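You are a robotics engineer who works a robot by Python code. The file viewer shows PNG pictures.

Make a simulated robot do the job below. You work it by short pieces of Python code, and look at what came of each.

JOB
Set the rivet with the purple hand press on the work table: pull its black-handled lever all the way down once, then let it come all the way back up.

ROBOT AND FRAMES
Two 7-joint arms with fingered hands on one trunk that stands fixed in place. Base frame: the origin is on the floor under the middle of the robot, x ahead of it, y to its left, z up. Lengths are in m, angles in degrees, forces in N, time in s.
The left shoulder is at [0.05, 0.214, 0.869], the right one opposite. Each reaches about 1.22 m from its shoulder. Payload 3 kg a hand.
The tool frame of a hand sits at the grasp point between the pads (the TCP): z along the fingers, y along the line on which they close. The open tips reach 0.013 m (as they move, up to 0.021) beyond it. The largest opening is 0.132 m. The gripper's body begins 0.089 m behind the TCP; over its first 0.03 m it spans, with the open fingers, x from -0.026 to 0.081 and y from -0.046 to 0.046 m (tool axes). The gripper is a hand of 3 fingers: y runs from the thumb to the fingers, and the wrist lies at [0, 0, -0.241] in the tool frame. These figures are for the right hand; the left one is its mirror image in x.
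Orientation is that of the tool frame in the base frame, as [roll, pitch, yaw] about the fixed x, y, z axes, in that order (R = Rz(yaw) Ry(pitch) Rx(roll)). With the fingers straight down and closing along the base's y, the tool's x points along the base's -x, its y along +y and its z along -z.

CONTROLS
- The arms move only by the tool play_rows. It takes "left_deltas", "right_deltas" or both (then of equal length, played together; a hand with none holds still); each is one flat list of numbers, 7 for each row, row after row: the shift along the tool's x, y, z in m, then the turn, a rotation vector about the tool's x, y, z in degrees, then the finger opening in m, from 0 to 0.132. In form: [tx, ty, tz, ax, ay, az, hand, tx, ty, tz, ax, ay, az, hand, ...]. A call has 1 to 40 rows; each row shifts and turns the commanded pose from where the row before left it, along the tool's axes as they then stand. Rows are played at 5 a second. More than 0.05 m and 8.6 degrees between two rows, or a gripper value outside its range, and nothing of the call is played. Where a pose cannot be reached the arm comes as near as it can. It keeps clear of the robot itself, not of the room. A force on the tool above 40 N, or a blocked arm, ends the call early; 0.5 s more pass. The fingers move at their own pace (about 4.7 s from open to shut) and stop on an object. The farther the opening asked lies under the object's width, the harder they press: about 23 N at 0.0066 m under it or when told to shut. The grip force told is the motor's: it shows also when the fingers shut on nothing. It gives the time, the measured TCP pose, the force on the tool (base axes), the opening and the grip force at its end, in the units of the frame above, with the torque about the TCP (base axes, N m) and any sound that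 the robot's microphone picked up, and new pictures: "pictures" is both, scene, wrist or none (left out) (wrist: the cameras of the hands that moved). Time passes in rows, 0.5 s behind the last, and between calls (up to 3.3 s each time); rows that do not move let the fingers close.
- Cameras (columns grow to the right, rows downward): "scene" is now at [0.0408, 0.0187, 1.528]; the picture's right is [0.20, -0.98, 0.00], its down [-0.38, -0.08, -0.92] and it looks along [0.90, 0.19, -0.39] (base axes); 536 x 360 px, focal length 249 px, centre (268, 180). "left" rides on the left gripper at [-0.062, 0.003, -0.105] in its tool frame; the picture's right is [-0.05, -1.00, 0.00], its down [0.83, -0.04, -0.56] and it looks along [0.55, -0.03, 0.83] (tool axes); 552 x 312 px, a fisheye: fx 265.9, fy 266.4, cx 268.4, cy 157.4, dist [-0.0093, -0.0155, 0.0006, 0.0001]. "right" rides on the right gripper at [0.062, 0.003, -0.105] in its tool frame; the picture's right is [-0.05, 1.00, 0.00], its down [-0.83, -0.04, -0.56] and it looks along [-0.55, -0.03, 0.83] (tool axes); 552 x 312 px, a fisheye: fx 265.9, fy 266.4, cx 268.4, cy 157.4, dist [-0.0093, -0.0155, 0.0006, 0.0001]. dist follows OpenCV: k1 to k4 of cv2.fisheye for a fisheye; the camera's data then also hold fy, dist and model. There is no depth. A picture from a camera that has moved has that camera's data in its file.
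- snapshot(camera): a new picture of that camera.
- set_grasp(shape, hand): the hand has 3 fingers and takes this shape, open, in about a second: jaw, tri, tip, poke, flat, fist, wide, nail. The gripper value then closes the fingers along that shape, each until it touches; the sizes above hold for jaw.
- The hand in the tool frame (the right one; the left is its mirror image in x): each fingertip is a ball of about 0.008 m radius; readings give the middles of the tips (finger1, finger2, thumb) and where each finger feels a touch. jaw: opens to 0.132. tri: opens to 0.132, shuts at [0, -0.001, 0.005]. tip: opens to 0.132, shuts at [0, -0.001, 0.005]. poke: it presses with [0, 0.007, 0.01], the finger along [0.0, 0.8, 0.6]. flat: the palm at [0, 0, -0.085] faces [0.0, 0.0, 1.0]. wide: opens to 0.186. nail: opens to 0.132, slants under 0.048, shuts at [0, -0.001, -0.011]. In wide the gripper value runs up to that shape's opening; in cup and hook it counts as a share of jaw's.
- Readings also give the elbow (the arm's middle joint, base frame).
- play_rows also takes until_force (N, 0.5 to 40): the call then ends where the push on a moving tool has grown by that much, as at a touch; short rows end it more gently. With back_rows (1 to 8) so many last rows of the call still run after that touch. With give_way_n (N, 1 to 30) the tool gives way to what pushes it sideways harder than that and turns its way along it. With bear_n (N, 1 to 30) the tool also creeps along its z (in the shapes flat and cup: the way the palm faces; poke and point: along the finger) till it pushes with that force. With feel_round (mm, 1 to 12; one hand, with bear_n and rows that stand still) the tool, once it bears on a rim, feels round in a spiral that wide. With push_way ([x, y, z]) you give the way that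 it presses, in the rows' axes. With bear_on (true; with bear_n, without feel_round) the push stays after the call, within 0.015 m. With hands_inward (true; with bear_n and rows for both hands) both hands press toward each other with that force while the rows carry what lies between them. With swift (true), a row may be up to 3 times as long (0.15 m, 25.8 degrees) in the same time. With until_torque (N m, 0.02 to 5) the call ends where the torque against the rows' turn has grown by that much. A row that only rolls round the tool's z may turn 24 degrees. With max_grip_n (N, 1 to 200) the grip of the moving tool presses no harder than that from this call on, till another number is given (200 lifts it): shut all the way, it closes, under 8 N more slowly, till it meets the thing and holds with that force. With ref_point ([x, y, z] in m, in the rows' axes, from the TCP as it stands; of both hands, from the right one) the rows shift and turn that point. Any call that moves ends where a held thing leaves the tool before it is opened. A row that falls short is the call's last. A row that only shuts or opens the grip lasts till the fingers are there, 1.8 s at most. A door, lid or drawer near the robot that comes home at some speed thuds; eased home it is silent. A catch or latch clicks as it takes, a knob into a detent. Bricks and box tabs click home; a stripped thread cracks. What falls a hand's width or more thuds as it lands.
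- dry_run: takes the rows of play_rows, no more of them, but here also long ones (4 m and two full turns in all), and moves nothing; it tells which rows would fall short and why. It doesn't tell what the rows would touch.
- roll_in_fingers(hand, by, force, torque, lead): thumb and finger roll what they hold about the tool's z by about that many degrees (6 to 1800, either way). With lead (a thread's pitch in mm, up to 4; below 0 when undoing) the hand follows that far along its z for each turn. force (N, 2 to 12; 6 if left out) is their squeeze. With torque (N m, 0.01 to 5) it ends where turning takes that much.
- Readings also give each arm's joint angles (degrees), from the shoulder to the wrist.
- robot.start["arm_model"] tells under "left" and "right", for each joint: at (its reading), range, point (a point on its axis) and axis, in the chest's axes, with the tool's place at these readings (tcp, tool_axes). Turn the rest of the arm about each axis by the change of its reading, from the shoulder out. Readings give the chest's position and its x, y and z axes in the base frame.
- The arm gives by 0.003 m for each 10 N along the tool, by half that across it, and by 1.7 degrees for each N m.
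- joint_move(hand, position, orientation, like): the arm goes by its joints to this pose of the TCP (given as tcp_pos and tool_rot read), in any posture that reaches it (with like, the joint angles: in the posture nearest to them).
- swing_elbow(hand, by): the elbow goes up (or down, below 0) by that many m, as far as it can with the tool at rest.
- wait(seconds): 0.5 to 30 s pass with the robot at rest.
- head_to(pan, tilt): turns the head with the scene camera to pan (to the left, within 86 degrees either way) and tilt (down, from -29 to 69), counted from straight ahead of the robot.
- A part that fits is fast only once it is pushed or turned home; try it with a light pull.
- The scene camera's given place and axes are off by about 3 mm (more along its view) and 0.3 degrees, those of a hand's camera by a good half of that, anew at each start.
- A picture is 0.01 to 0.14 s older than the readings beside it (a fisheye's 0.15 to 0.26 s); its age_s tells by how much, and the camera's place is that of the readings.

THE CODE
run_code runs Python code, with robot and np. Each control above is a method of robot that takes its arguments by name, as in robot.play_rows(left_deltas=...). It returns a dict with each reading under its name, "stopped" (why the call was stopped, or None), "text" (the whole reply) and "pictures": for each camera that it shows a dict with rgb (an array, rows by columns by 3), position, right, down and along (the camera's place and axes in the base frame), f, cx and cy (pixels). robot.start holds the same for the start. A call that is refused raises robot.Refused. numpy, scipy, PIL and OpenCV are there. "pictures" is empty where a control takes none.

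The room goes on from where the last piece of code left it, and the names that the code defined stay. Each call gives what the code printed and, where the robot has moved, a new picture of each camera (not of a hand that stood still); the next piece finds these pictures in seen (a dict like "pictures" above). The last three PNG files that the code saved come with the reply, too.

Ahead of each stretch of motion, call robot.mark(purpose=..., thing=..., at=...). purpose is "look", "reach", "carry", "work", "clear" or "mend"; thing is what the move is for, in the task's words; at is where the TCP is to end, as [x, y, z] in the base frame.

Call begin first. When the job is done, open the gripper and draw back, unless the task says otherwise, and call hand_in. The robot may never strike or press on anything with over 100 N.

Request:
begin()

```text
The code runs in /workdir/runs/start0.
t: 0.0
left_tcp_pos: [0.5589, 0.2138, 1.16]
left_tool_rot: [-180.0, 0.1, 180.0]
left_wrist_force: [1.0, -0.1, -0.3]
left_ft_torque: [-0.03, -0.01, -0.02]
left_opening: 0.1321
left_grasp_force: 0.1
left_shape: jaw
left_fingertips: [[-0.0116, 0.0737, 0.005], [0.012, 0.0746, 0.0048], [0.0001, -0.0746, 0.0039]]
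left_joint angles: [-0.3, 5.9, 0.2, 15.4, -0.4, 33.6, 90.1]
left_elbow: [0.3084, 0.2143, 1.4676]
right_tcp_pos: [0.5594, -0.2131, 1.1595]
right_tool_rot: [-179.9, -0.1, 180.0]
right_wrist_force: [-0.4, -0.5, 0.6]
right_ft_torque: [-0.02, 0.02, -0.01]
right_opening: 0.1319
right_grasp_force: 0.0
right_shape: jaw
right_fingertips: [[0.0118, 0.0736, 0.0051], [-0.0123, 0.074, 0.0043], [-0.0005, -0.0754, 0.0041]]
right_joint angles: [0.5, 5.9, -0.3, 15.4, 0.5, 33.6, -90.2]
right_elbow: [0.31, -0.2169, 1.4668]
chest position: [-0.0011, -0.0, 0.9544]
chest axes: [[1.0, 0.0, 0.0], [0.0, 1.0, 0.0], [0.0, 0.0, 1.0]]
head pan, tilt: [11.6, 22.9]
at 0 s; pictures: scene, right, left
```

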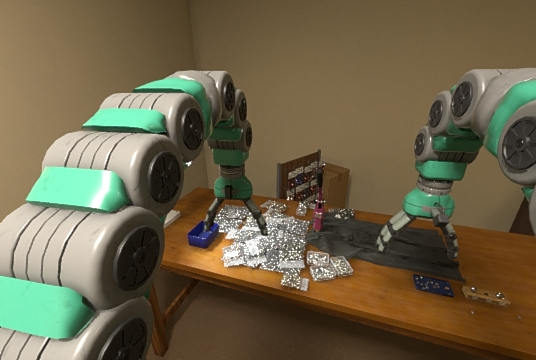

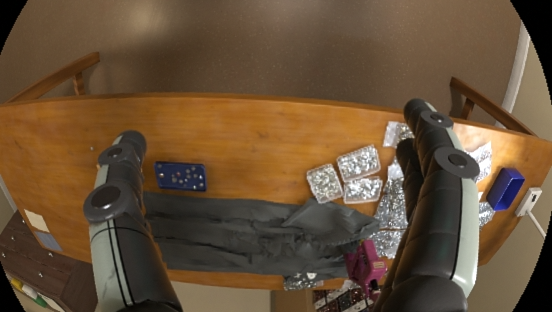

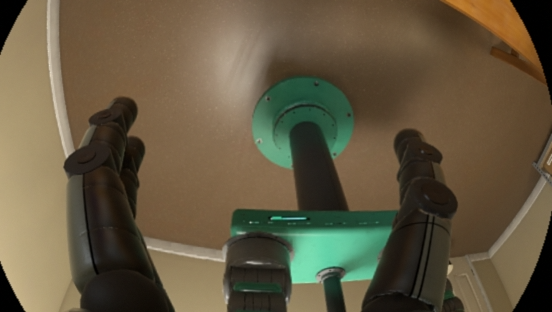

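```python
from PIL import Image
import json
print(robot.start.keys())
for k,v in robot.start['pictures'].items():
    print(k,{a:(b if a!='rgb' else b.shape) for a,b in v.items()})
print(robot.start['arm_model'])
def crop(p,box,s,name):
    im=Image.fromarray(np.asarray(p['rgb']).astype(np.uint8)).crop(box)
    im=im.resize((im.width*s,im.height*s),Image.LANCZOS); im.save(name)
P=robot.start['pictures']
crop(P['scene'],(270,140,380,260),8,'a.png')
crop(P['right'],(310,210,420,312),8,'b.png')
crop(P['scene'],(0,0,536,360),2,'c.png')
```

```text
dict_keys(['stopped', 'text', 't', 'left_tcp_pos', 'left_tool_rot', 'left_wrist_force', 'left_ft_torque', 'left_opening', 'left_grasp_force', 'left_shape', 'left_fingertips', 'left_joint angles', 'left_elbow', 'right_tcp_pos', 'right_tool_rot', 'right_wrist_force', 'right_ft_torque', 'right_opening', 'right_grasp_force', 'right_shape', 'right_fingertips', 'right_joint angles', 'right_elbow', 'chest position', 'chest axes', 'head pan, tilt', 'pictures', 'arm_model'])
scene {'position': array([0.0408, 0.0187, 1.528 ]), 'right': array([ 0.2017, -0.9794,  0.    ]), 'down': array([-0.3813, -0.0785, -0.9211]), 'along': array([ 0.9022,  0.1858, -0.3893]), 'f': 249.2, 'cx': 268.0, 'cy': 180.0, 'age_s': 0.046, 'rgb': (360, 536, 3)}
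right {'position': array([ 0.4991, -0.2091,  1.264 ]), 'right': array([ 0.0523,  0.9986, -0.0011]), 'down': array([ 0.8308, -0.0428,  0.555 ]), 'along': array([ 0.5542, -0.03  , -0.8318]), 'f': 265.9, 'cx': 268.4, 'cy': 157.4, 'fy': 266.4, 'dist': array([-0.0093, -0.0155,  0.0006,  0.0001]), 'model': 'fisheye', 'age_s': 0.219, 'rgb': (312, 552, 3)}
left {'position': array([0.6208, 0.2157, 1.2634]), 'right': array([ 5.120e-02, -9.987e-01,  2.000e-04]), 'down': array([-0.8297, -0.0424,  0.5565]), 'along': array([-0.5557, -0.0287, -0.8309]), 'f': 265.9, 'cx': 268.4, 'cy': 157.4, 'fy': 266.4, 'dist': array([-0.0093, -0.0155,  0.0006,  0.0001]), 'model': 'fisheye', 'age_s': 0.191, 'rgb': (312, 552, 3)}
{'left': {'at': [-0.31, 5.9, 0.19, 15.4, -0.36, 33.56, 90.13], 'range': [[-141.0, 141.0], [-24.0, 37.0], [-36.0, 36.0], [-17.0, 37.0], [-164.0, 164.0], [-39.0, 39.0], [-172.0, 172.0]], 'point': [[0.05, 0.2137, -0.085], [0.0733, 0.2136, 0.1495], [0.1194, 0.2136, 0.2939], [0.3086, 0.2143, 0.513], [0.3831, 0.2142, 0.527], [0.5591, 0.2137, 0.4466], [0.5591, 0.2137, 0.3866]], 'axis': [[0.0, 0.0, 1.0], [0.0163, 3.0, 0.0], [-1.9052, 0.0104, 0.6084], [0.0139, 3.9999, -0.0248], [-0.9827, 0.0023, -0.1854], [0.0069, 3.0, -0.0001], [0.0001, 0.0, 1.0]], 'slides': [False, False, False, False, False, False, False], 'tcp': [0.559, 0.2137, 0.2052], 'tool_axes': [[-1.0, 0.0, 0.0001], [0.0, 1.0, 0.0], [-0.0001, 0.0, -1.0]]}, 'right': {'at': [0.46, 5.9, -0.27, 15.4, 0.53, 33.56, -90.19], 'range': [[-141.0, 141.0], [-24.0, 37.0], [-36.0, 36.0], [-17.0, 37.0], [-164.0, 164.0], [-39.0, 39.0], [-172.0, 172.0]], 'point': [[0.05, -0.2138, -0.085], [0.0733, -0.2139, 0.1495], [0.1194, -0.2139, 0.2939], [0.3086, -0.2129, 0.513], [0.383, -0.2132, 0.527], [0.559, -0.2138, 0.4466], [0.559, -0.2138, 0.3866]],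 'axis': [[0.0, 0.0, -1.0], [0.024, 2.9999, 0.0], [1.9052, -0.0152, -0.6082], [0.0204, 3.9998, -0.0362], [0.9826, -0.0033, 0.1855], [0.0101, 3.0, 0.0002], [0.0002, 0.0001, -1.0]], 'slides': [False, False, False, False, False, False, False], 'tcp': [0.5591, -0.2138, 0.2053], 'tool_axes': [[-1.0, 0.0, -0.0002], [0.0, 1.0, 0.0001], [0.0002, 0.0001, -1.0]]}}
at 0 s; pictures: a.png, b.png, c.png
```

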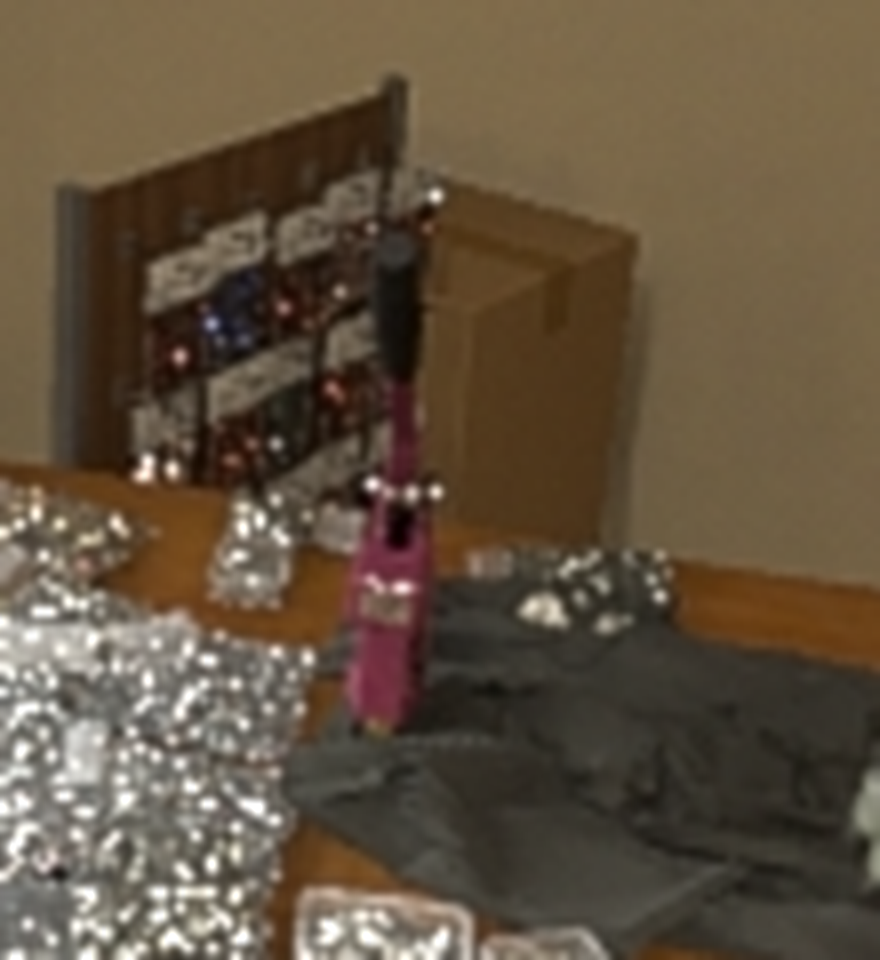

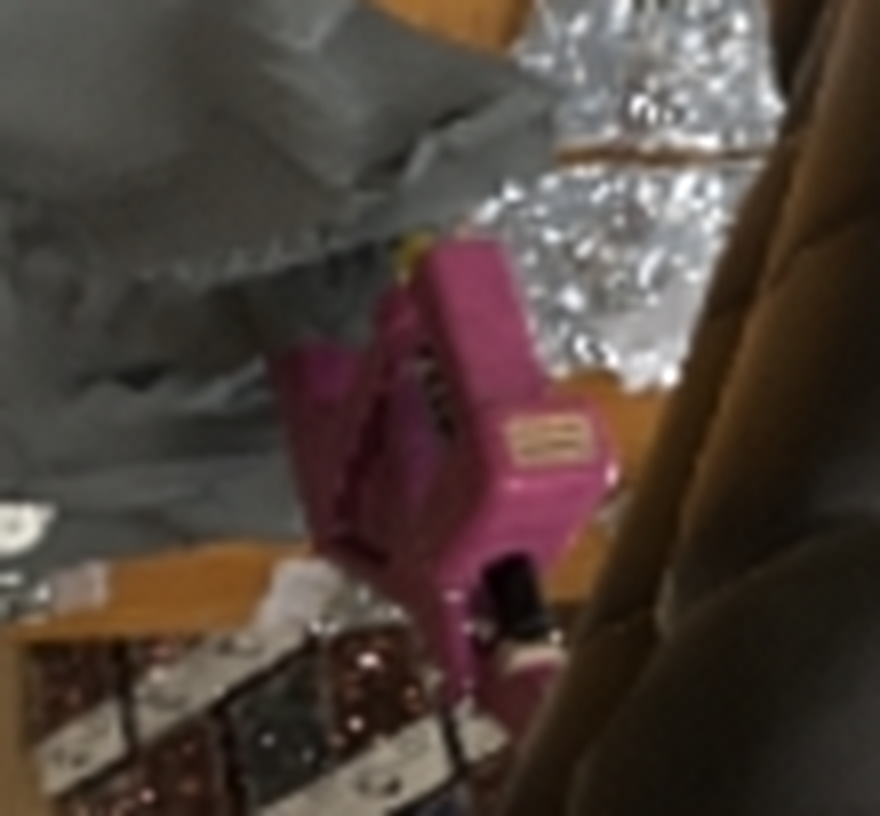

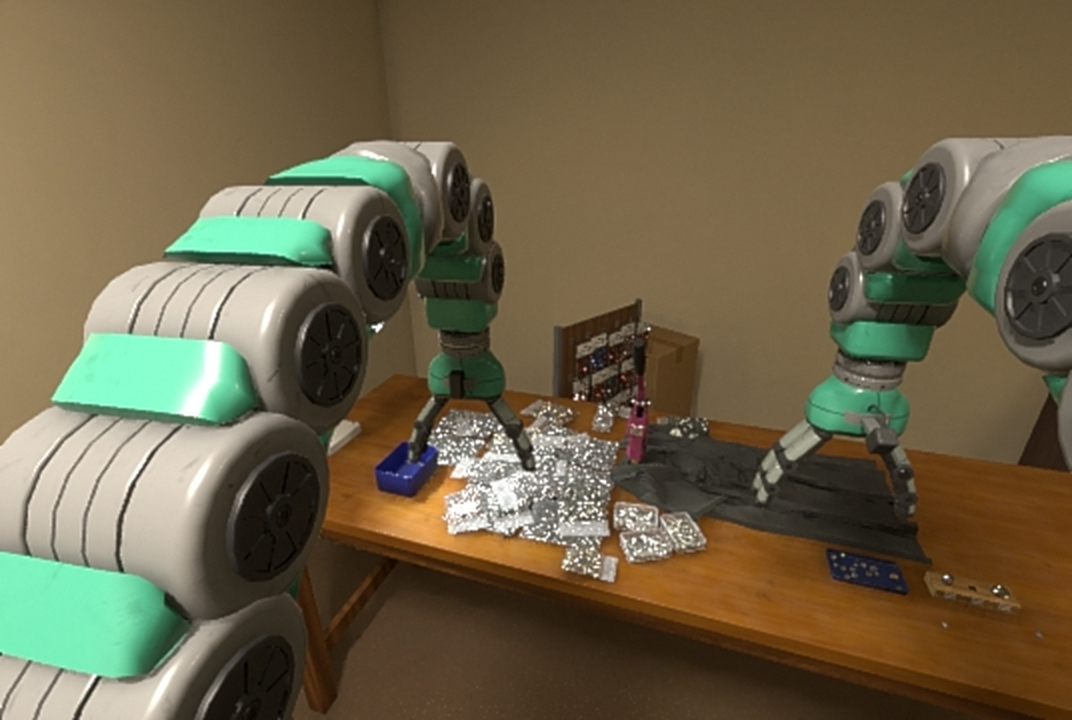

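```python
import cv2
from scipy.spatial.transform import Rotation as Rot
def ray(p,u,v):
    if p.get('model')=='fisheye':
        K=np.array([[p['f'],0,p['cx']],[0,p['fy'],p['cy']],[0,0,1]])
        x,y=cv2.fisheye.undistortPoints(np.array([[[u,v]]],float),K,np.array(p['dist']))[0,0]
    else:
        x=(u-p['cx'])/p['f'];y=(v-p['cy'])/p['f']
    d=x*np.array(p['right'])+y*np.array(p['down'])+np.array(p['along'])
    return np.array(p['position']),d/np.linalg.norm(d)
def proj(p,X):
    d=np.array(X)-np.array(p['position'])
    c=np.array([d@p['right'],d@p['down'],d@p['along']])
    if p.get('model')=='fisheye':
        r=np.hypot(c[0],c[1]);th=np.arctan2(r,c[2]);k=p['dist']
        td=th*(1+k[0]*th**2+k[1]*th**4+k[2]*th**6+k[3]*th**8)
        return np.array([p['cx']+p['f']*td*c[0]/r,p['cy']+p['fy']*td*c[1]/r])
    return np.array([p['cx']+p['f']*c[0]/c[2],p['cy']+p['f']*c[1]/c[2]])
def tri(*rs):
    A=np.zeros((3,3));b=np.zeros(3)
    for o,d in rs:
        M=np.eye(3)-np.outer(d,d);A+=M;b+=M@o
    X=np.linalg.solve(A,b)
    return X,[round(float(np.linalg.norm(np.cross(X-o,d))),4) for o,d in rs]
def onz(r,z):
    o,d=r;return o+d*(z-o[2])/d[2]
S=P['scene'];R0=P['right']
def s(u,v):return ray(S,270+u/8-.5,140+v/8-.5)
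def r(u,v):return ray(R0,310+u/8-.5,210+v/8-.5)
print('label',tri(s(386,605),r(550,438)))
print('die',tri(s(377,728),r(410,255)))
print('ramtop',tri(s(402,530),r(515,595)))
print('blue',tri(ray(S,433,285),ray(R0,180,176)))
print('box',tri(ray(S,341,266),ray(R0,324,183)))
print('box',tri(ray(S,322,272),ray(R0,358,162)))
for nm,q in [('tip',s(398,250)),('handle low',s(400,378)),('pin',s(405,490))]:
    o,d=q
    print(nm,[np.round(o+d*(x-o[0])/d[0],3) for x in (0.7,0.8,0.9,1.0,1.1)])
```

```text
label (array([ 0.97094156, -0.00321056,  0.98137513]), [0.0029, 0.0029])
die (array([ 1.02595477, -0.00564016,  0.87042543]), [0.0009, 0.0009])
ramtop (array([ 1.0116424 , -0.00878593,  1.00568947]), [0.0021, 0.0021])
blue (array([ 0.82051412, -0.41821716,  0.83618413]), [0.0043, 0.0043])
box (array([ 0.8629841 , -0.10853831,  0.82683737]), [0.0003, 0.0003])
box (array([ 0.81682199, -0.03588217,  0.82249946]), [0.0022, 0.0022])
tip [array([0.7  , 0.01 , 1.284]), array([0.8  , 0.009, 1.247]), array([0.9  , 0.007, 1.209]), array([1.   , 0.006, 1.172]), array([1.1  , 0.005, 1.135])]
handle low [array([0.7  , 0.005, 1.235]), array([0.8  , 0.003, 1.191]), array([9.000e-01, 1.000e-03, 1.147e+00]), array([ 1.000e+00, -1.000e-03,  1.102e+00]), array([ 1.1  , -0.003,  1.058])]
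pin [array([0.7  , 0.   , 1.191]), array([ 0.8  , -0.003,  1.14 ]), array([ 0.9  , -0.005,  1.089]), array([ 1.   , -0.008,  1.038]), array([ 1.1  , -0.011,  0.987])]
at 0 s; pictures: none, as the robot has not moved
```

```python
def Rof(rpy): return Rot.from_euler('xyz',rpy,degrees=True).as_matrix()
RD=np.diag([-1.,1,-1])
def Rt(tilt,yaw=0): # tilt: tool z from straight down toward +x
    return Rot.from_euler('z',yaw,degrees=True).as_matrix()@Rot.from_euler('y',-tilt,degrees=True).as_matrix()@RD
def rows_through(p,R,poses):
    out=[]
    for q,Q,g in poses:
        out+=list(R.T@(np.array(q)-p))+list(Rot.from_matrix(R.T@Q).as_rotvec(degrees=True))+[g]
        p,R=np.array(q),Q
    return [float(x) for x in out]
def line(p,R,q,Q,g0,g1,ds=0.03,da=6,n=None):
    p=np.array(p);q=np.array(q);rv=Rot.from_matrix(R.T@Q).as_rotvec()
    n=n or int(max(1,np.ceil(np.linalg.norm(q-p)/ds),np.ceil(np.degrees(np.linalg.norm(rv))/da)))
    return [(p+(q-p)*i/n,R@Rot.from_rotvec(rv*i/n).as_matrix(),g0+(g1-g0)*i/n) for i in range(1,n+1)]
def camat(p,R):
    c=dict(R0);c['position']=np.array(p)+R@[0.062,0.003,-0.105];c['right']=R@[-0.05,1,0];c['down']=R@[-.83,-.04,-.56];c['along']=R@[-.55,-.03,.83];return c
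p0=np.array(robot.start['right_tcp_pos']);Rs=Rof(robot.start['right_tool_rot'])
for q,Q in [([0.68,-0.17,1.21],Rt(25,12)),([0.70,-0.16,1.22],Rt(25,15))]:
    c=camat(q,Q)
    print(c['position'],[proj(c,X).round() for X in ([0.9,0.007,1.209],[1.0,0.006,1.172],[1.02,-.008,1.03],[1.026,-.005,.87])])
for tilt in (20,30,40,50,60,90):
  for q in ([0.95,0,1.17],[0.85,0,1.03],[0.85,0,0.96]):
    d=robot.dry_run(right_deltas=rows_through(p0,Rs,line(p0,Rs,q,Rt(tilt),.132,.132)))
    print(tilt,q,d['text'][:300])
```

```text
[ 0.58100787 -0.1879744   1.27895999] [array([370., 243.]), array([338., 236.]), array([319., 169.]), array([311., 110.])]
[ 0.60208425 -0.18313062  1.28895999] [array([360., 234.]), array([326., 229.]), array([307., 161.]), array([300., 102.])]
20 [0.95, 0, 1.17] right hand would fall short: row 8, 9, 10, 11, 12, 13, 14, 15 (row 8: joint 6 at its end (1 is at the shoulder); short by 0.015 m and 1.0 degrees; no clear posture reaches the last pose from here; it does with the tool turned by [0.0, -30.0, 0.0] degrees about the base axes)
right fingertips at the 
20 [0.85, 0, 1.03] every row is in reach
right fingertips at the last pose, as now bent (base frame): [[0.84, 0.074, 1.022], [0.863, 0.074, 1.03], [0.851, -0.075, 1.027]]
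20 [0.85, 0, 0.96] every row is in reach
right fingertips at the last pose, as now bent (base frame): [[0.84, 0.073, 0.952], [0.863, 0.073, 0.96], [0.851, -0.076, 0.957]]
30 [0.95, 0, 1.17] right hand would fall short: row 11, 12, 13, 14, 15 (row 11: joint 6 at its end (1 is at the shoulder); short by 0.031 m and 2.0 degrees; no clear posture reaches the last pose from here; it does with the tool turned by [18.0, -21.0, 11.0] degrees about the base axes)
right fingertips at the last po
30 [0.85, 0, 1.03] every row is in reach
right fingertips at the last pose, as now bent (base frame): [[0.842, 0.074, 1.02], [0.863, 0.074, 1.032], [0.852, -0.075, 1.027]]
30 [0.85, 0, 0.96] every row is in reach
right fingertips at the last pose, as now bent (base frame): [[0.842, 0.073, 0.95], [0.863, 0.073, 0.962], [0.852, -0.076, 0.957]]
40 [0.95, 0, 1.17] right hand would fall short: row 13, 14, 15 (row 13: the arm can't take that pose from this posture; short by 0.006 m and 0.0 degrees; no clear posture reaches the last pose from here; it does with the tool turned by [8.0, -11.0, 7.0] degrees about the base axes)
right fingertips at the last pose, a
40 [0.85, 0, 1.03] every row is in reach
right fingertips at the last pose, as now bent (base frame): [[0.844, 0.074, 1.019], [0.862, 0.074, 1.034], [0.852, -0.075, 1.027]]
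40 [0.85, 0, 0.96] every row is in reach
right fingertips at the last pose, as now bent (base frame): [[0.844, 0.073, 0.949], [0.862, 0.073, 0.964], [0.852, -0.076, 0.957]]
50 [0.95, 0, 1.17] every row is in reach
right fingertips at the last pose, as now bent (base frame): [[0.946, 0.073, 1.158], [0.961, 0.073, 1.177], [0.953, -0.076, 1.168]]
50 [0.85, 0, 1.03] every row is in reach
right fingertips at the last pose, as now bent (base frame): [[0.846, 0.074, 1.018], [0.861, 0.074, 1.036], [0.853, -0.075, 1.028]]
50 [0.85, 0, 0.96] every row is in reach
right fingertips at the last pose, as now bent (base frame): [[0.846, 0.073, 0.948], [0.862, 0.073, 0.966], [0.853, -0.076, 0.958]]
60 [0.95, 0, 1.17] every row is in reach
right fingertips at the last pose, as now bent (base frame): [[0.948, 0.073, 1.158], [0.96, 0.073, 1.179], [0.953, -0.076, 1.168]]
60 [0.85, 0, 1.03] every row is in reach
right fingertips at the last pose, as now bent (base frame): [[0.848, 0.074, 1.017], [0.86, 0.074, 1.038], [0.853, -0.075, 1.028]]
60 [0.85, 0, 0.96] every row is in reach
right fingertips at the last pose, as now bent (base frame): [[0.848, 0.073, 0.948], [0.86, 0.073, 0.968], [0.853, -0.076, 0.958]]
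90 [0.95, 0, 1.17] every row is in reach
right fingertips at the last pose, as now bent (base frame): [[0.955, 0.073, 1.158], [0.955, 0.073, 1.182], [0.954, -0.076, 1.17]]
90 [0.85, 0, 1.03] every row is in reach
right fingertips at the last pose, as now bent (base frame): [[0.855, 0.073, 1.018], [0.855, 0.073, 1.042], [0.854, -0.076, 1.03]]
90 [0.85, 0, 0.96] every row is in reach
right fingertips at the last pose, as now bent (base frame): [[0.855, 0.073, 0.948], [0.855, 0.073, 0.972], [0.854, -0.076, 0.96]]
at 0 s; pictures: scene
```

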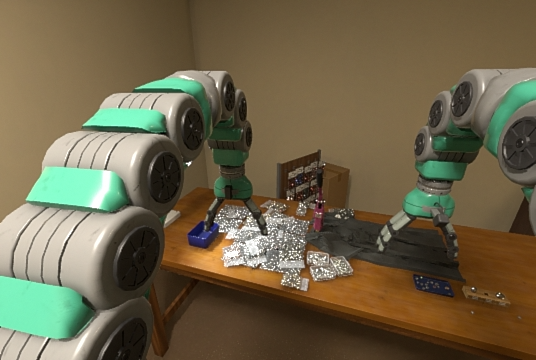

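```python
q1=np.array([0.73,-0.145,1.20]);Q1=Rt(32,15)
c=camat(q1,Q1);print([proj(c,X).round() for X in ([0.9,0.007,1.209],[1.0,0.006,1.172],[1.02,-.008,1.03],[1.026,-.005,.87])])
rows=rows_through(p0,Rs,line(p0,Rs,q1,Q1,.132,.132,ds=0.025,da=5))
d=robot.dry_run(right_deltas=rows);print(d['text'])
if 'every row' in d['text']:
    robot.mark(purpose='reach',thing='black-handled lever of the purple hand press',at=q1.tolist())
    res=robot.play_rows(right_deltas=rows);print(res['text'])
    cp,cR=q1,Q1
    R1=robot.snapshot(camera='right')['pictures']['right']
    crop(R1,(0,0,552,312),2,'a.png')
```

```text
[array([361., 224.]), array([325., 213.]), array([305., 137.]), array([298.,  73.])]
every row is in reach
right fingertips at the last pose, as now bent (base frame): [[0.703, -0.076, 1.189], [0.723, -0.071, 1.202], [0.751, -0.218, 1.197]]
t: 2.1
left_tcp_pos: [0.5589, 0.2138, 1.16]
left_tool_rot: [-180.0, 0.1, 180.0]
left_wrist_force: [1.3, 0.1, -0.4]
left_ft_torque: [-0.05, -0.01, -0.03]
left_opening: 0.1321
left_grasp_force: 0.1
left_shape: jaw
left_fingertips: [[-0.0116, 0.0737, 0.005], [0.012, 0.0746, 0.0048], [0.0001, -0.0746, 0.0039]]
left_joint angles: [-0.3, 5.9, 0.2, 15.4, -0.4, 33.6, 90.1]
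left_elbow: [0.3084, 0.2143, 1.4676]
right_tcp_pos: [0.7295, -0.1469, 1.1996]
right_tool_rot: [180.0, 31.7, -165.1]
right_wrist_force: [0.3, 0.1, 0.1]
right_ft_torque: [-0.03, 0.01, 0.01]
right_opening: 0.1319
right_grasp_force: 0.0
right_shape: jaw
right_fingertips: [[0.0118, 0.0736, 0.0051], [-0.0123, 0.074, 0.0043], [-0.0005, -0.0754, 0.0041]]
right_joint angles: [-6.3, 7.0, 2.3, 15.4, 1.8, 22.1, -101.8]
right_elbow: [0.3365, -0.2031, 1.4513]
right joints allow a turn about the tool's z of: [280.0, -80.0]
chest position: [-0.0011, -0.0, 0.9544]
chest axes: [[1.0, 0.0, 0.0], [0.0, 1.0, 0.0], [0.0, 0.0, 1.0]]
head pan, tilt: [11.6, 22.9]
at 2 s; pictures: scene, right, a.png
```

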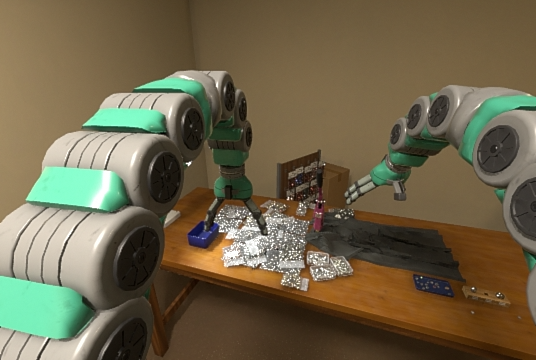

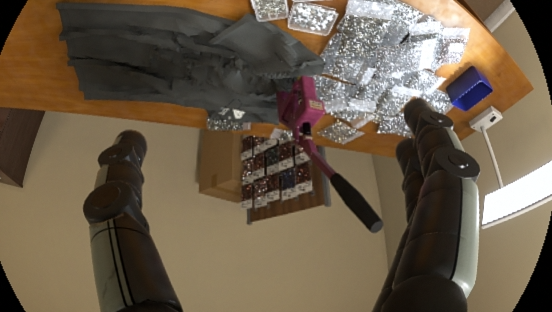

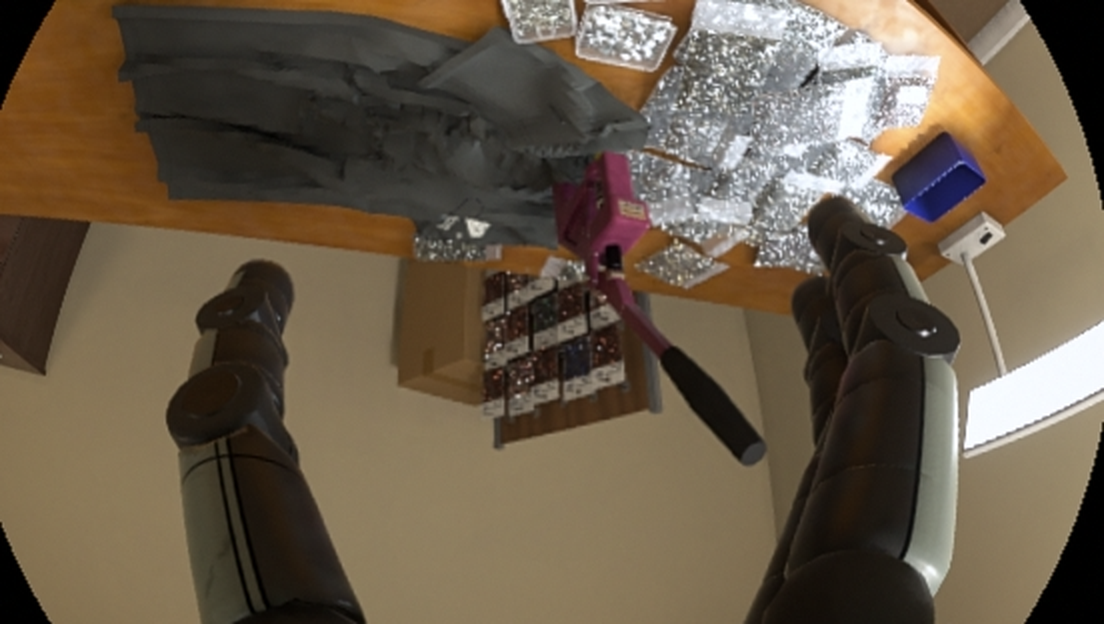

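```python
crop(R1,(265,65,345,175),10,'a.png')
crop(R1,(310,150,400,245),10,'b.png')
S1=seen['scene']
crop(S1,(300,160,340,240),14,'c.png')
print('tip',tri(s(398,250),ray(R1,376.3,226.5)))
print('low',tri(s(400,378),ray(R1,334.5,176.5)))
print('label',tri(s(386,605),r(550,438),ray(R1,315.5,104.5)))
```

```text
tip (array([0.87589256, 0.00799026, 1.21689899]), [0.0015, 0.0015])
low (array([9.48591868e-01, 3.95269559e-04, 1.12659768e+00]), [0.0013, 0.0013])
label (array([ 0.97472981, -0.00245015,  0.98065498]), [0.0017, 0.0042, 0.0027])
at 2 s; pictures: a.png, b.png, c.png
```

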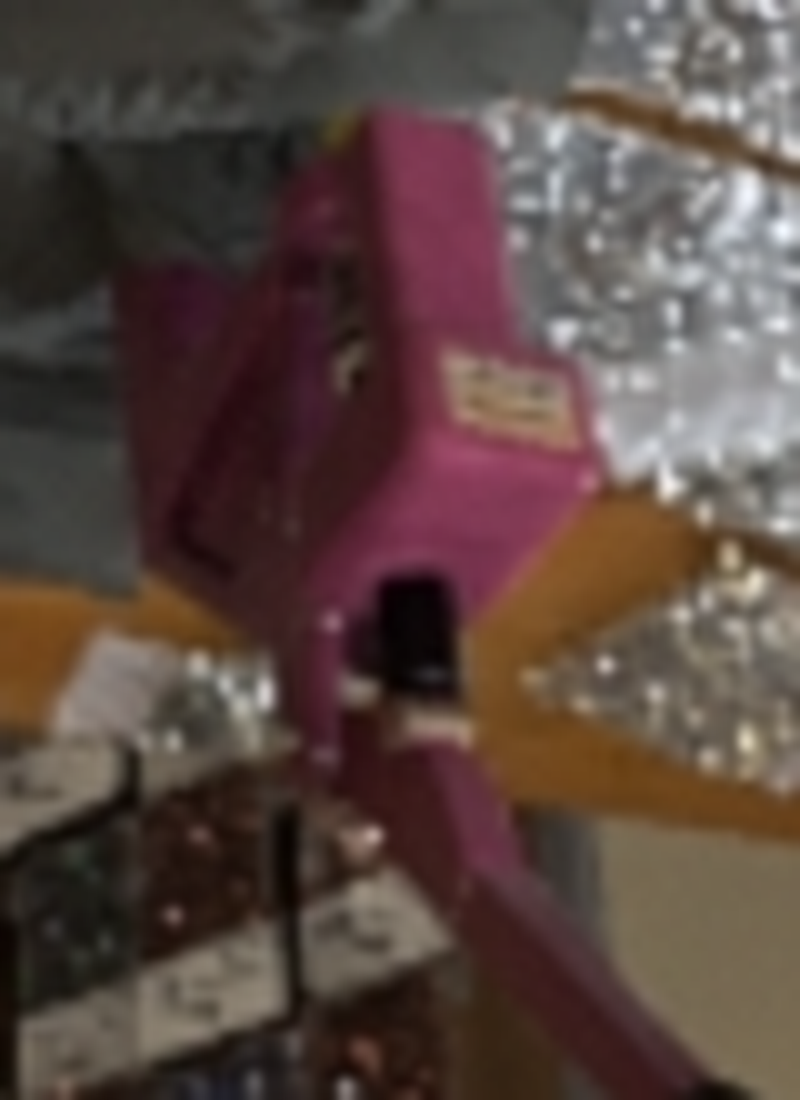

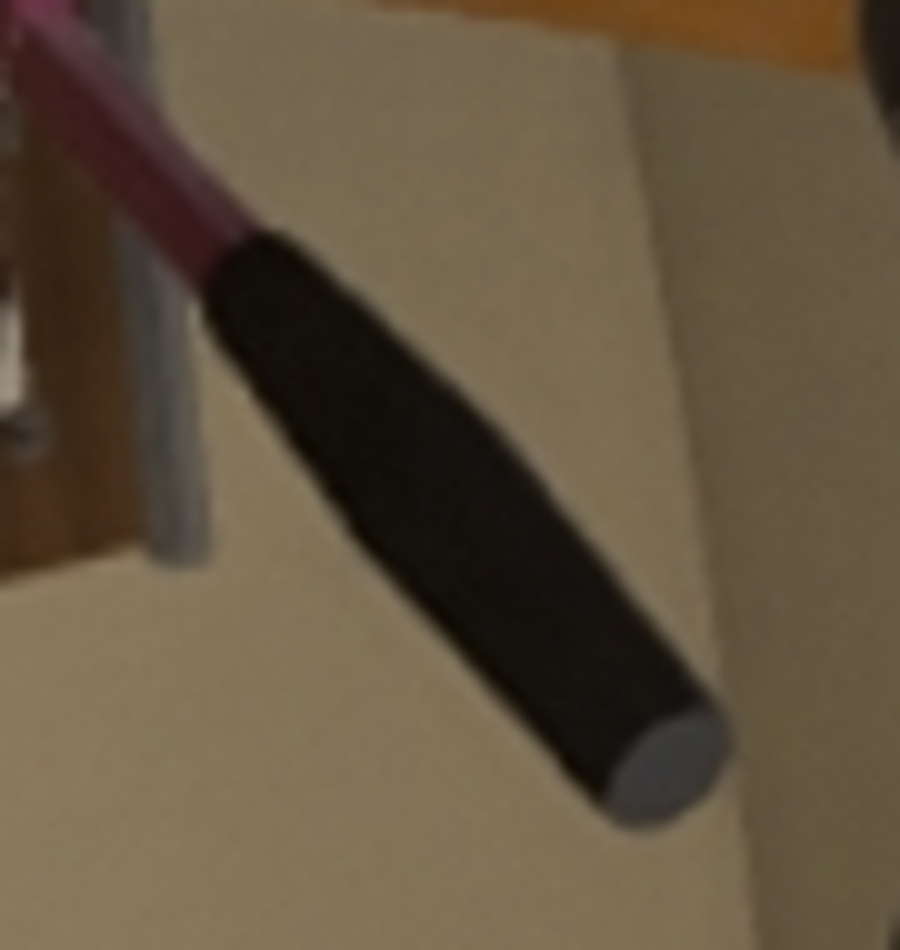

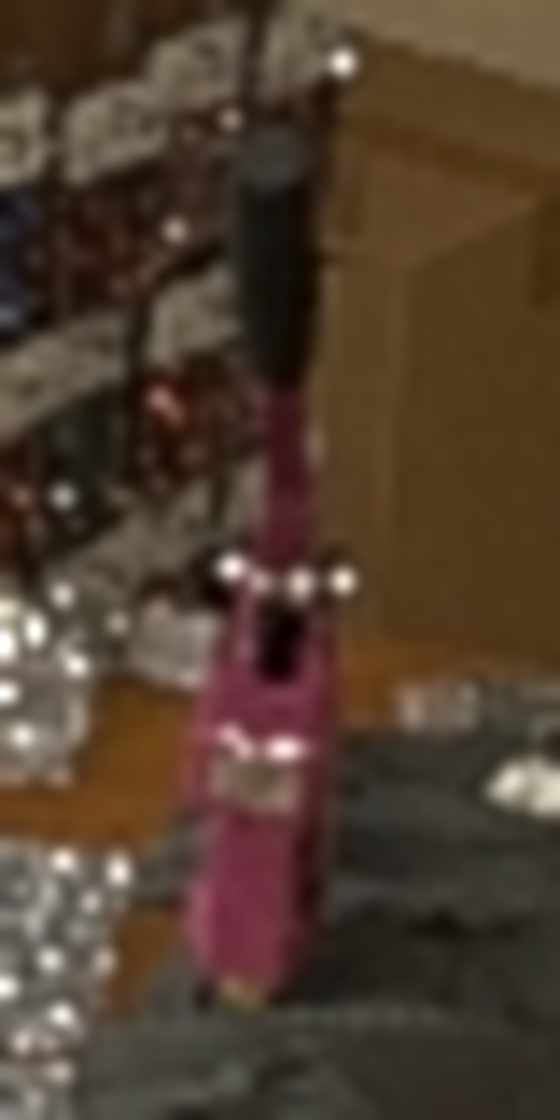

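```python
from PIL import ImageDraw
def projN(p,X):
    d=X-np.array(p['position']);c=np.stack([d@p['right'],d@p['down'],d@p['along']],-1)
    if p.get('model')=='fisheye':
        r_=np.hypot(c[...,0],c[...,1]);th=np.arctan2(r_,c[...,2]);k=p['dist']
        td=th*(1+k[0]*th**2+k[1]*th**4+k[2]*th**6+k[3]*th**8)
        return p['cx']+p['f']*td*c[...,0]/r_,p['cy']+p['fy']*td*c[...,1]/r_
    return p['cx']+p['f']*c[...,0]/c[...,2],p['cy']+p['f']*c[...,1]/c[...,2]
def yplane(x): return 0.008-0.105*(x-0.876)
def side(p,name,off=0,xr=(0.82,1.18),zr=(0.8,1.26),k=2200):
    xs=np.arange(xr[0],xr[1],1/k);zs=np.arange(zr[1],zr[0],-1/k)
    XX,ZZ=np.meshgrid(xs,zs);u,v=projN(p,np.stack([XX,yplane(XX)+off,ZZ],-1))
    im=cv2.remap(np.asarray(p['rgb']).astype(np.uint8),u.astype(np.float32),v.astype(np.float32),cv2.INTER_CUBIC)
    im=(255*(im/255.)**0.7).astype(np.uint8)
    im=Image.fromarray(im);D=ImageDraw.Draw(im)
    for x in np.arange(np.ceil(xr[0]*20)/20,xr[1],0.05):
        D.line([((x-xr[0])*k,0),((x-xr[0])*k,im.height)],fill=(0,255,0));D.text(((x-xr[0])*k+2,2),'%.2f'%x)
    for z in np.arange(np.ceil(zr[0]*20)/20,zr[1],0.05):
        D.line([(0,(zr[1]-z)*k),(im.width,(zr[1]-z)*k)],fill=(0,255,0));D.text((2,(zr[1]-z)*k+2),'%.2f'%z)
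    im.save(name)
side(R1,'a.png');side(R1,'b.png',-0.02);side(R0,'c.png',-0.02)
```

```text
at 2 s; pictures: a.png, b.png, c.png
```

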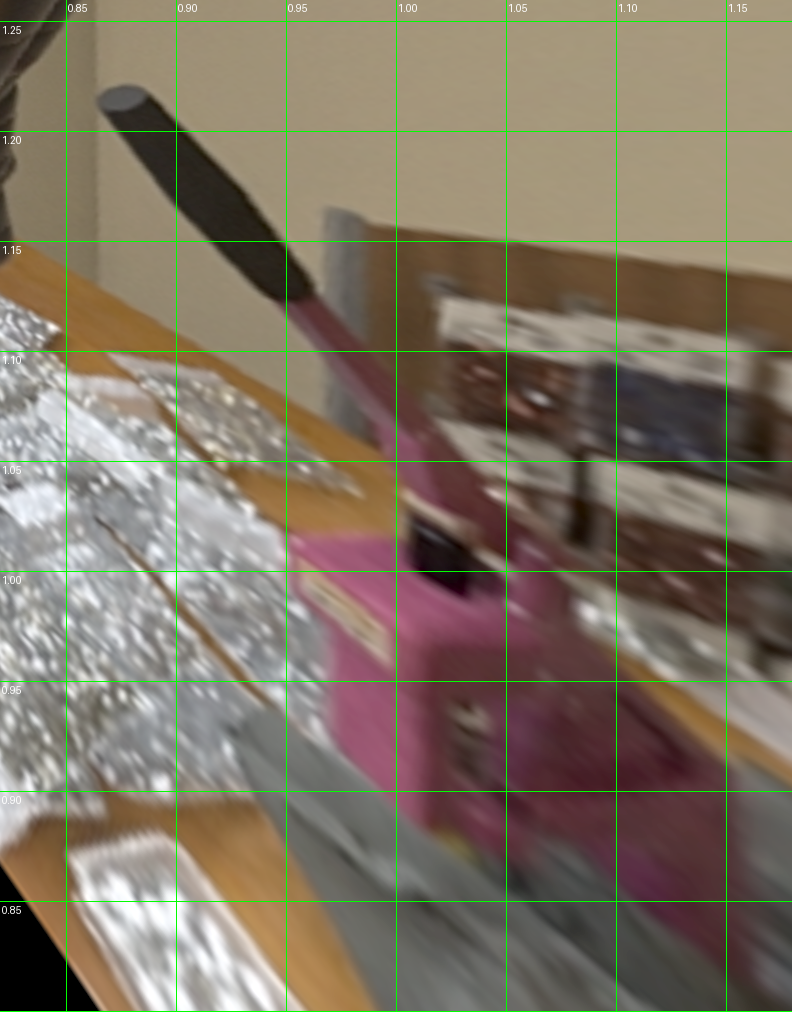

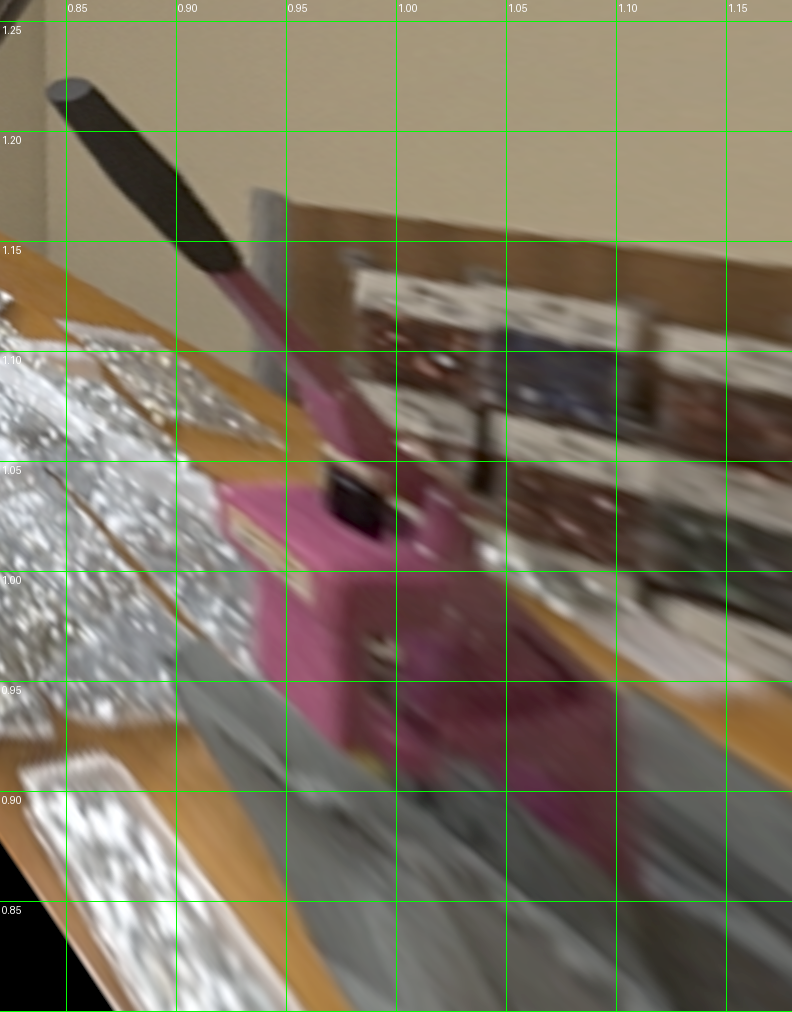

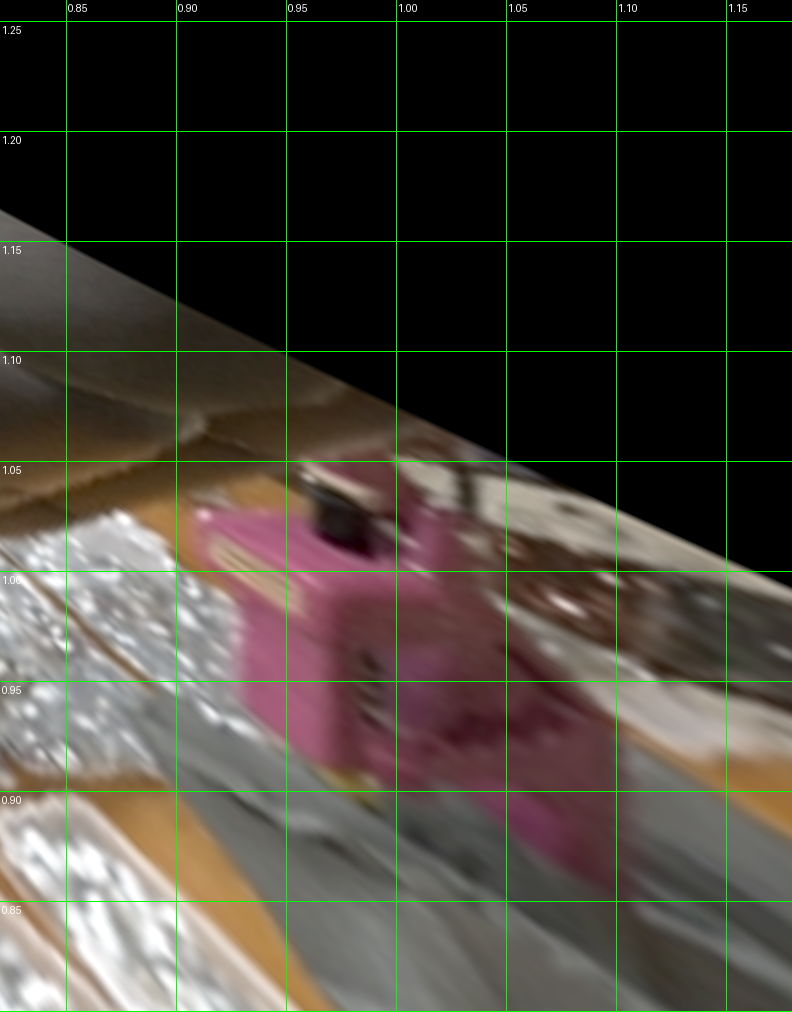

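```python
YAW=-6.
ex=np.array([np.cos(np.radians(YAW)),np.sin(np.radians(YAW)),0]);ez=np.array([0,0,1.]);ey=np.cross(ez,ex)
piv=np.array([1.035,-0.0087,1.02]);tip=np.array([0.876,0.008,1.216])
def ldir(a): return -ex*np.cos(np.radians(a))+ez*np.sin(np.radians(a))
L=np.linalg.norm(tip-piv);a0=np.degrees(np.arcsin((tip-piv)[2]/L));print(L,a0)
rg=L-0.04
for t0 in (39,44,48,52):
    pre=piv+ldir(a0)*(L+0.035);g=piv+ldir(a0)*rg
    ps=line(cp,cR,pre,Rt(t0,YAW),.132,.07)+line(pre,Rt(t0,YAW),g,Rt(t0,YAW),.07,.05)
    n0=len(ps)
    for a in np.arange(a0-5,-25,-5): ps.append((piv+ldir(a)*rg,Rt(t0+a0-a,YAW),0.02))
    print(t0,n0,len(ps),robot.dry_run(right_deltas=rows_through(cp,cR,ps))['text'][:400])
```

```text
0.25293455675332294 50.79632977800031
39 10 25 right hand would fall short: row 7, 10, 14, 15, 16, 17, 18, 19, 20, 21, 22, 23, 24, 25 (row 7: the arm can't take that pose from this posture; short by 0.004 m and 0.0 degrees; another posture of the arm reaches the last pose)
right fingertips at the last pose, as now bent (base frame): [[0.859, 0.084, 0.924], [0.85, 0.085, 0.946], [0.838, -0.064, 0.934]]
44 10 25 every row is in reach
right fingertips at the last pose, as now bent (base frame): [[0.861, 0.084, 0.924], [0.849, 0.085, 0.945], [0.838, -0.064, 0.934]]
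48 10 25 every row is in reach
right fingertips at the last pose, as now bent (base frame): [[0.861, 0.084, 0.925], [0.848, 0.085, 0.946], [0.838, -0.064, 0.935]]
52 10 25 every row is in reach
right fingertips at the last pose, as now bent (base frame): [[0.861, 0.083, 0.926], [0.847, 0.085, 0.945], [0.838, -0.064, 0.935]]
at 2 s; pictures: scene
```

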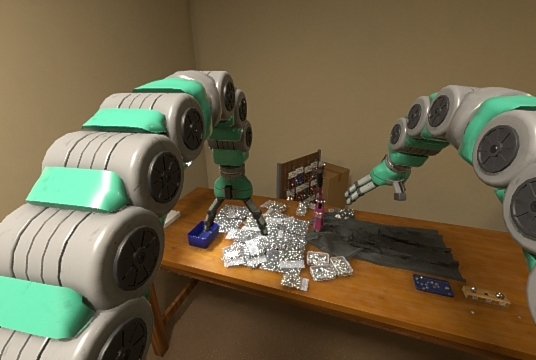

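```python
t0=46
def brief(res):
    print({k.replace('right_',''):res[k] for k in res if k.startswith('right') or k in('t','stopped')})
    print([l for l in res['text'].split('\n') if not l.startswith(('left','right_','chest','head','t:'))])
pre=piv+ldir(a0)*(L+0.03)
rows=rows_through(cp,cR,line(cp,cR,pre,Rt(t0,YAW),.132,.07,ds=0.02))
d=robot.dry_run(right_deltas=rows);print(d['text'])
if 'every row' in d['text']:
    robot.mark(purpose='reach',thing='black-handled lever of the purple hand press',at=pre.tolist())
    res=robot.play_rows(right_deltas=rows);brief(res)
    cp,cR=pre,Rt(t0,YAW)
    R2=robot.snapshot(camera='right')['pictures']['right']
    S2=robot.snapshot(camera='scene')['pictures']['scene']
    crop(R2,(170,0,370,200),5,'a.png');crop(S2,(270,100,390,250),6,'b.png')
    print(proj(R2,tip),proj(R2,[0.9486,0.0004,1.1266]),proj(R2,piv))
```

```text
every row is in reach
right fingertips at the last pose, as now bent (base frame): [[0.86, 0.083, 1.228], [0.877, 0.082, 1.245], [0.852, -0.066, 1.237]]
{'stopped': None, 't': 4.8, 'tcp_pos': [0.8569, 0.009, 1.2394], 'tool_rot': [179.8, 46.1, 173.9], 'wrist_force': [0.6, 0.5, 0.2], 'ft_torque': [0.0, 0.01, -0.01], 'opening': 0.0741, 'grasp_force': 4.1, 'shape': 'jaw', 'fingertips': [[0.0115, 0.0434, 0.0048], [-0.0121, 0.0427, 0.0046], [-0.0001, -0.0466, 0.0036]], 'joint angles': [-1.8, 15.4, -11.9, 3.5, -6.1, 25.5, -59.2], 'elbow': [0.4305, -0.0634, 1.3671], "right joints allow a turn about the tool's z of": [230.0, -110.0]}
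["right joints allow a turn about the tool's z of: [230.0, -110.0]"]
[268.91590121 108.01883307] [267.56711047  47.18897398] [266.89952869  19.9111148 ]
at 5 s; pictures: scene, right, a.png, b.png
```

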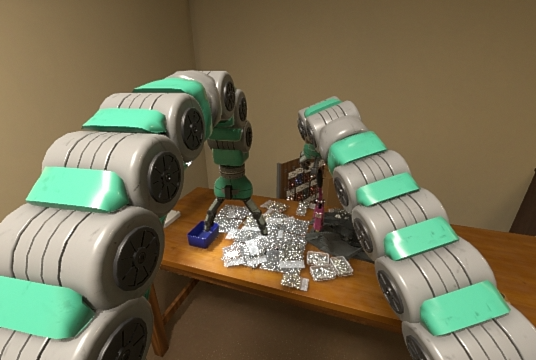

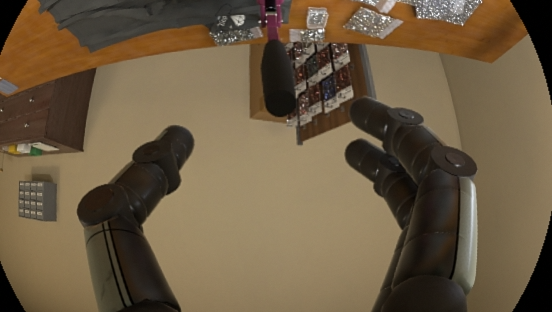

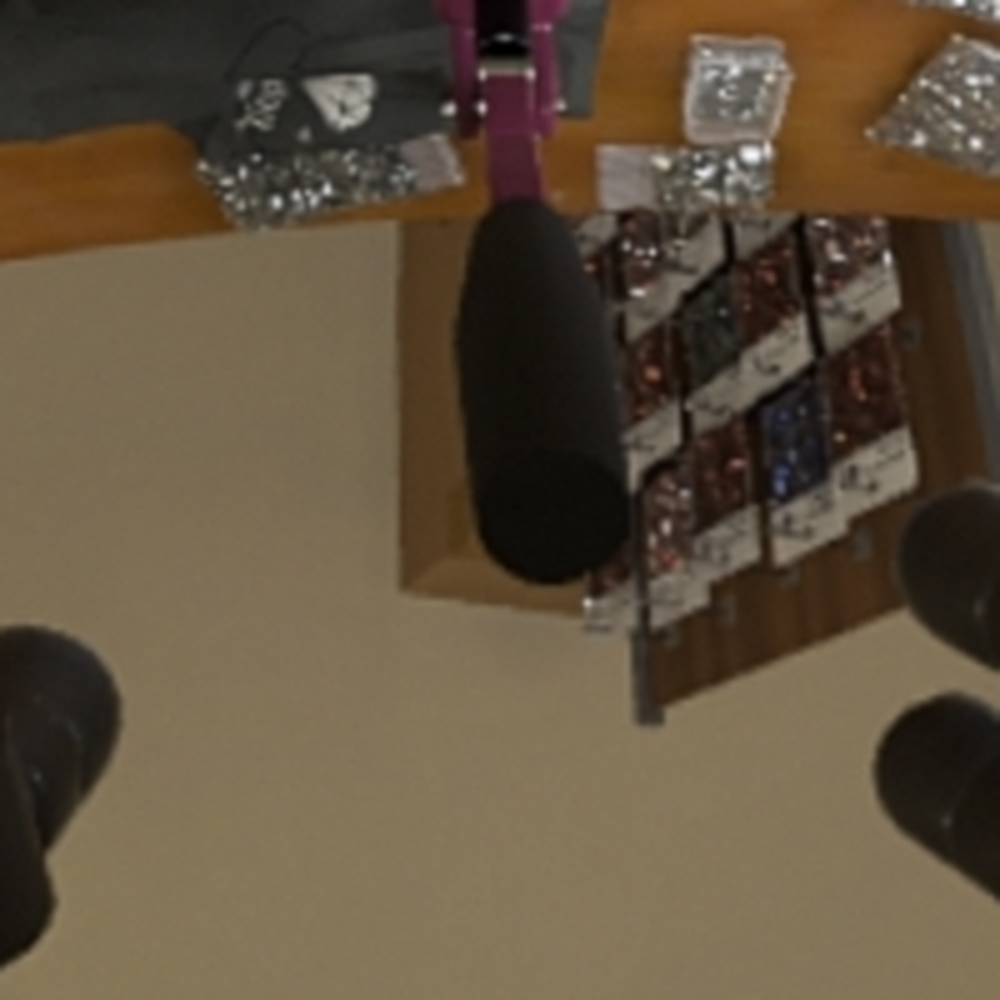

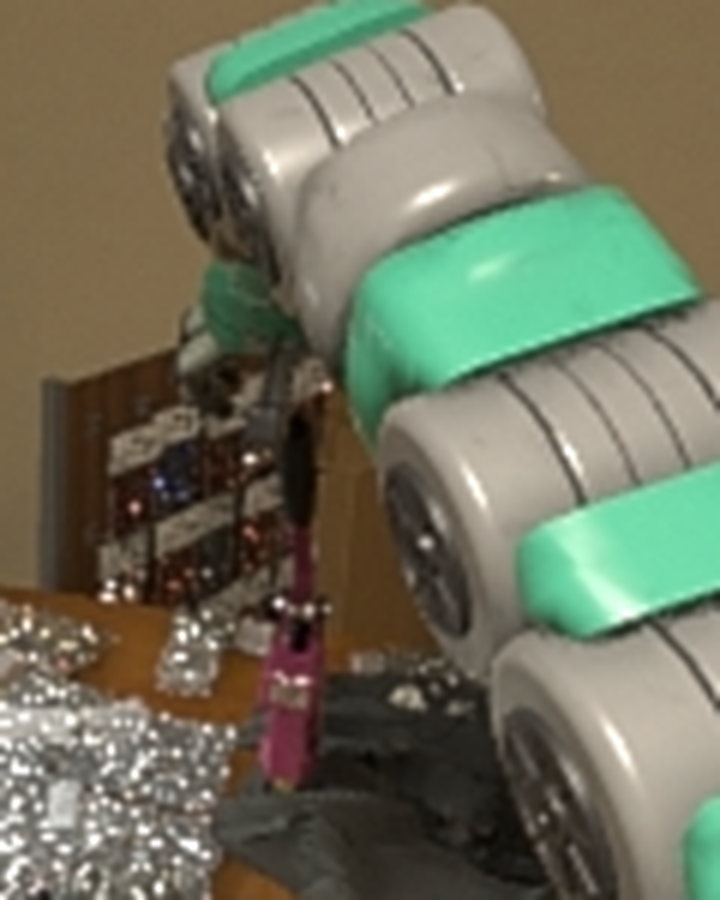

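```python
R2b=seen['right']
t1=ray(R1,310+66.8-.5,150+76.6-.5);t2=ray(R2,279.7,102.5)
print('tip',tri(t1,t2),tri(t1,t2,s(398,250)))
pv2=ray(R2,270.4,20.8)
print('piv S+R2',tri(pv2,ray(S1,300+287/14-.5,160+574/14-.5)))
print('low',tri(ray(R1,310+23.8-.5,150+26.8-.5),ray(R2,170+520/5-.5,235/5-.5)))
print('bend',tri(ray(R1,265+49.8-.5,65+86.5-.5),ray(R2,170+511/5-.5,137/5-.5)))
print('plate',tri(ray(R1,265+43.5-.5,65+72.8-.5),ray(R2,170+506/5-.5,70/5-.5)))
for z in (1.0,1.01,1.02,1.03,1.04): 
    a=onz(ray(R2,170+449/5-.5,108/5-.5),z);b=onz(ray(R2,170+560/5-.5,105/5-.5),z)
    print(z,a.round(4),b.round(4),(proj(R1,a)+.5-[265,65])*10,(proj(R0,a)+.5-[310,210])*8)
# check hand camera with its own finger tips
pm=np.array(res['right_tcp_pos']);Rm=Rof(res['right_tool_rot'])
for f in res['right_fingertips']: print(proj(R2,pm+Rm@f))
crop(R2,(240,0,300,50),16,'a.png');crop(R2b,(140,60,420,200),4,'b.png')
```

```text
tip (array([0.88117175, 0.01335525, 1.21275584]), [0.0015, 0.0015]) (array([0.87915271, 0.01084168, 1.21457014]), [0.0002, 0.0039, 0.0041])
piv S+R2 (array([ 1.04176971, -0.00664299,  1.01747429]), [0.0022, 0.0022])
low (array([0.95850445, 0.00446903, 1.12197329]), [0.0019, 0.0019])
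bend (array([ 1.00751405e+00, -5.55823070e-04,  1.05759480e+00]), [0.0015, 0.0015])
plate (array([ 1.02319579, -0.00250517,  1.02153625]), [0.0023, 0.0023])
1.0 [ 1.0595 -0.0232  1.    ] [1.0643 0.0102 1.    ] [269.54551582 701.25858904] [422.85484115 671.65142304]
1.01 [ 1.0475 -0.0214  1.01  ] [1.0522 0.0108 1.01  ] [299.8425935  717.36724776] [444.91129373 681.68916755]
1.02 [ 1.0356 -0.0196  1.02  ] [1.04   0.0113 1.02  ] [331.84765957 734.42743971] [467.96096825 692.09972472]
1.03 [ 1.0237 -0.0178  1.03  ] [1.0279 0.0119 1.03  ] [365.69595994 752.51882926] [492.06440938 702.89910641]
1.04 [ 1.0117 -0.016   1.04  ] [1.0158 0.0124 1.04  ] [401.53555884 771.72924865] [517.28627717 714.10358381]
[358.60403289 111.1650686 ]
[352.19847269 153.67372416]
[174.0611877  142.73302673]
at 5 s; pictures: a.png, b.png
```

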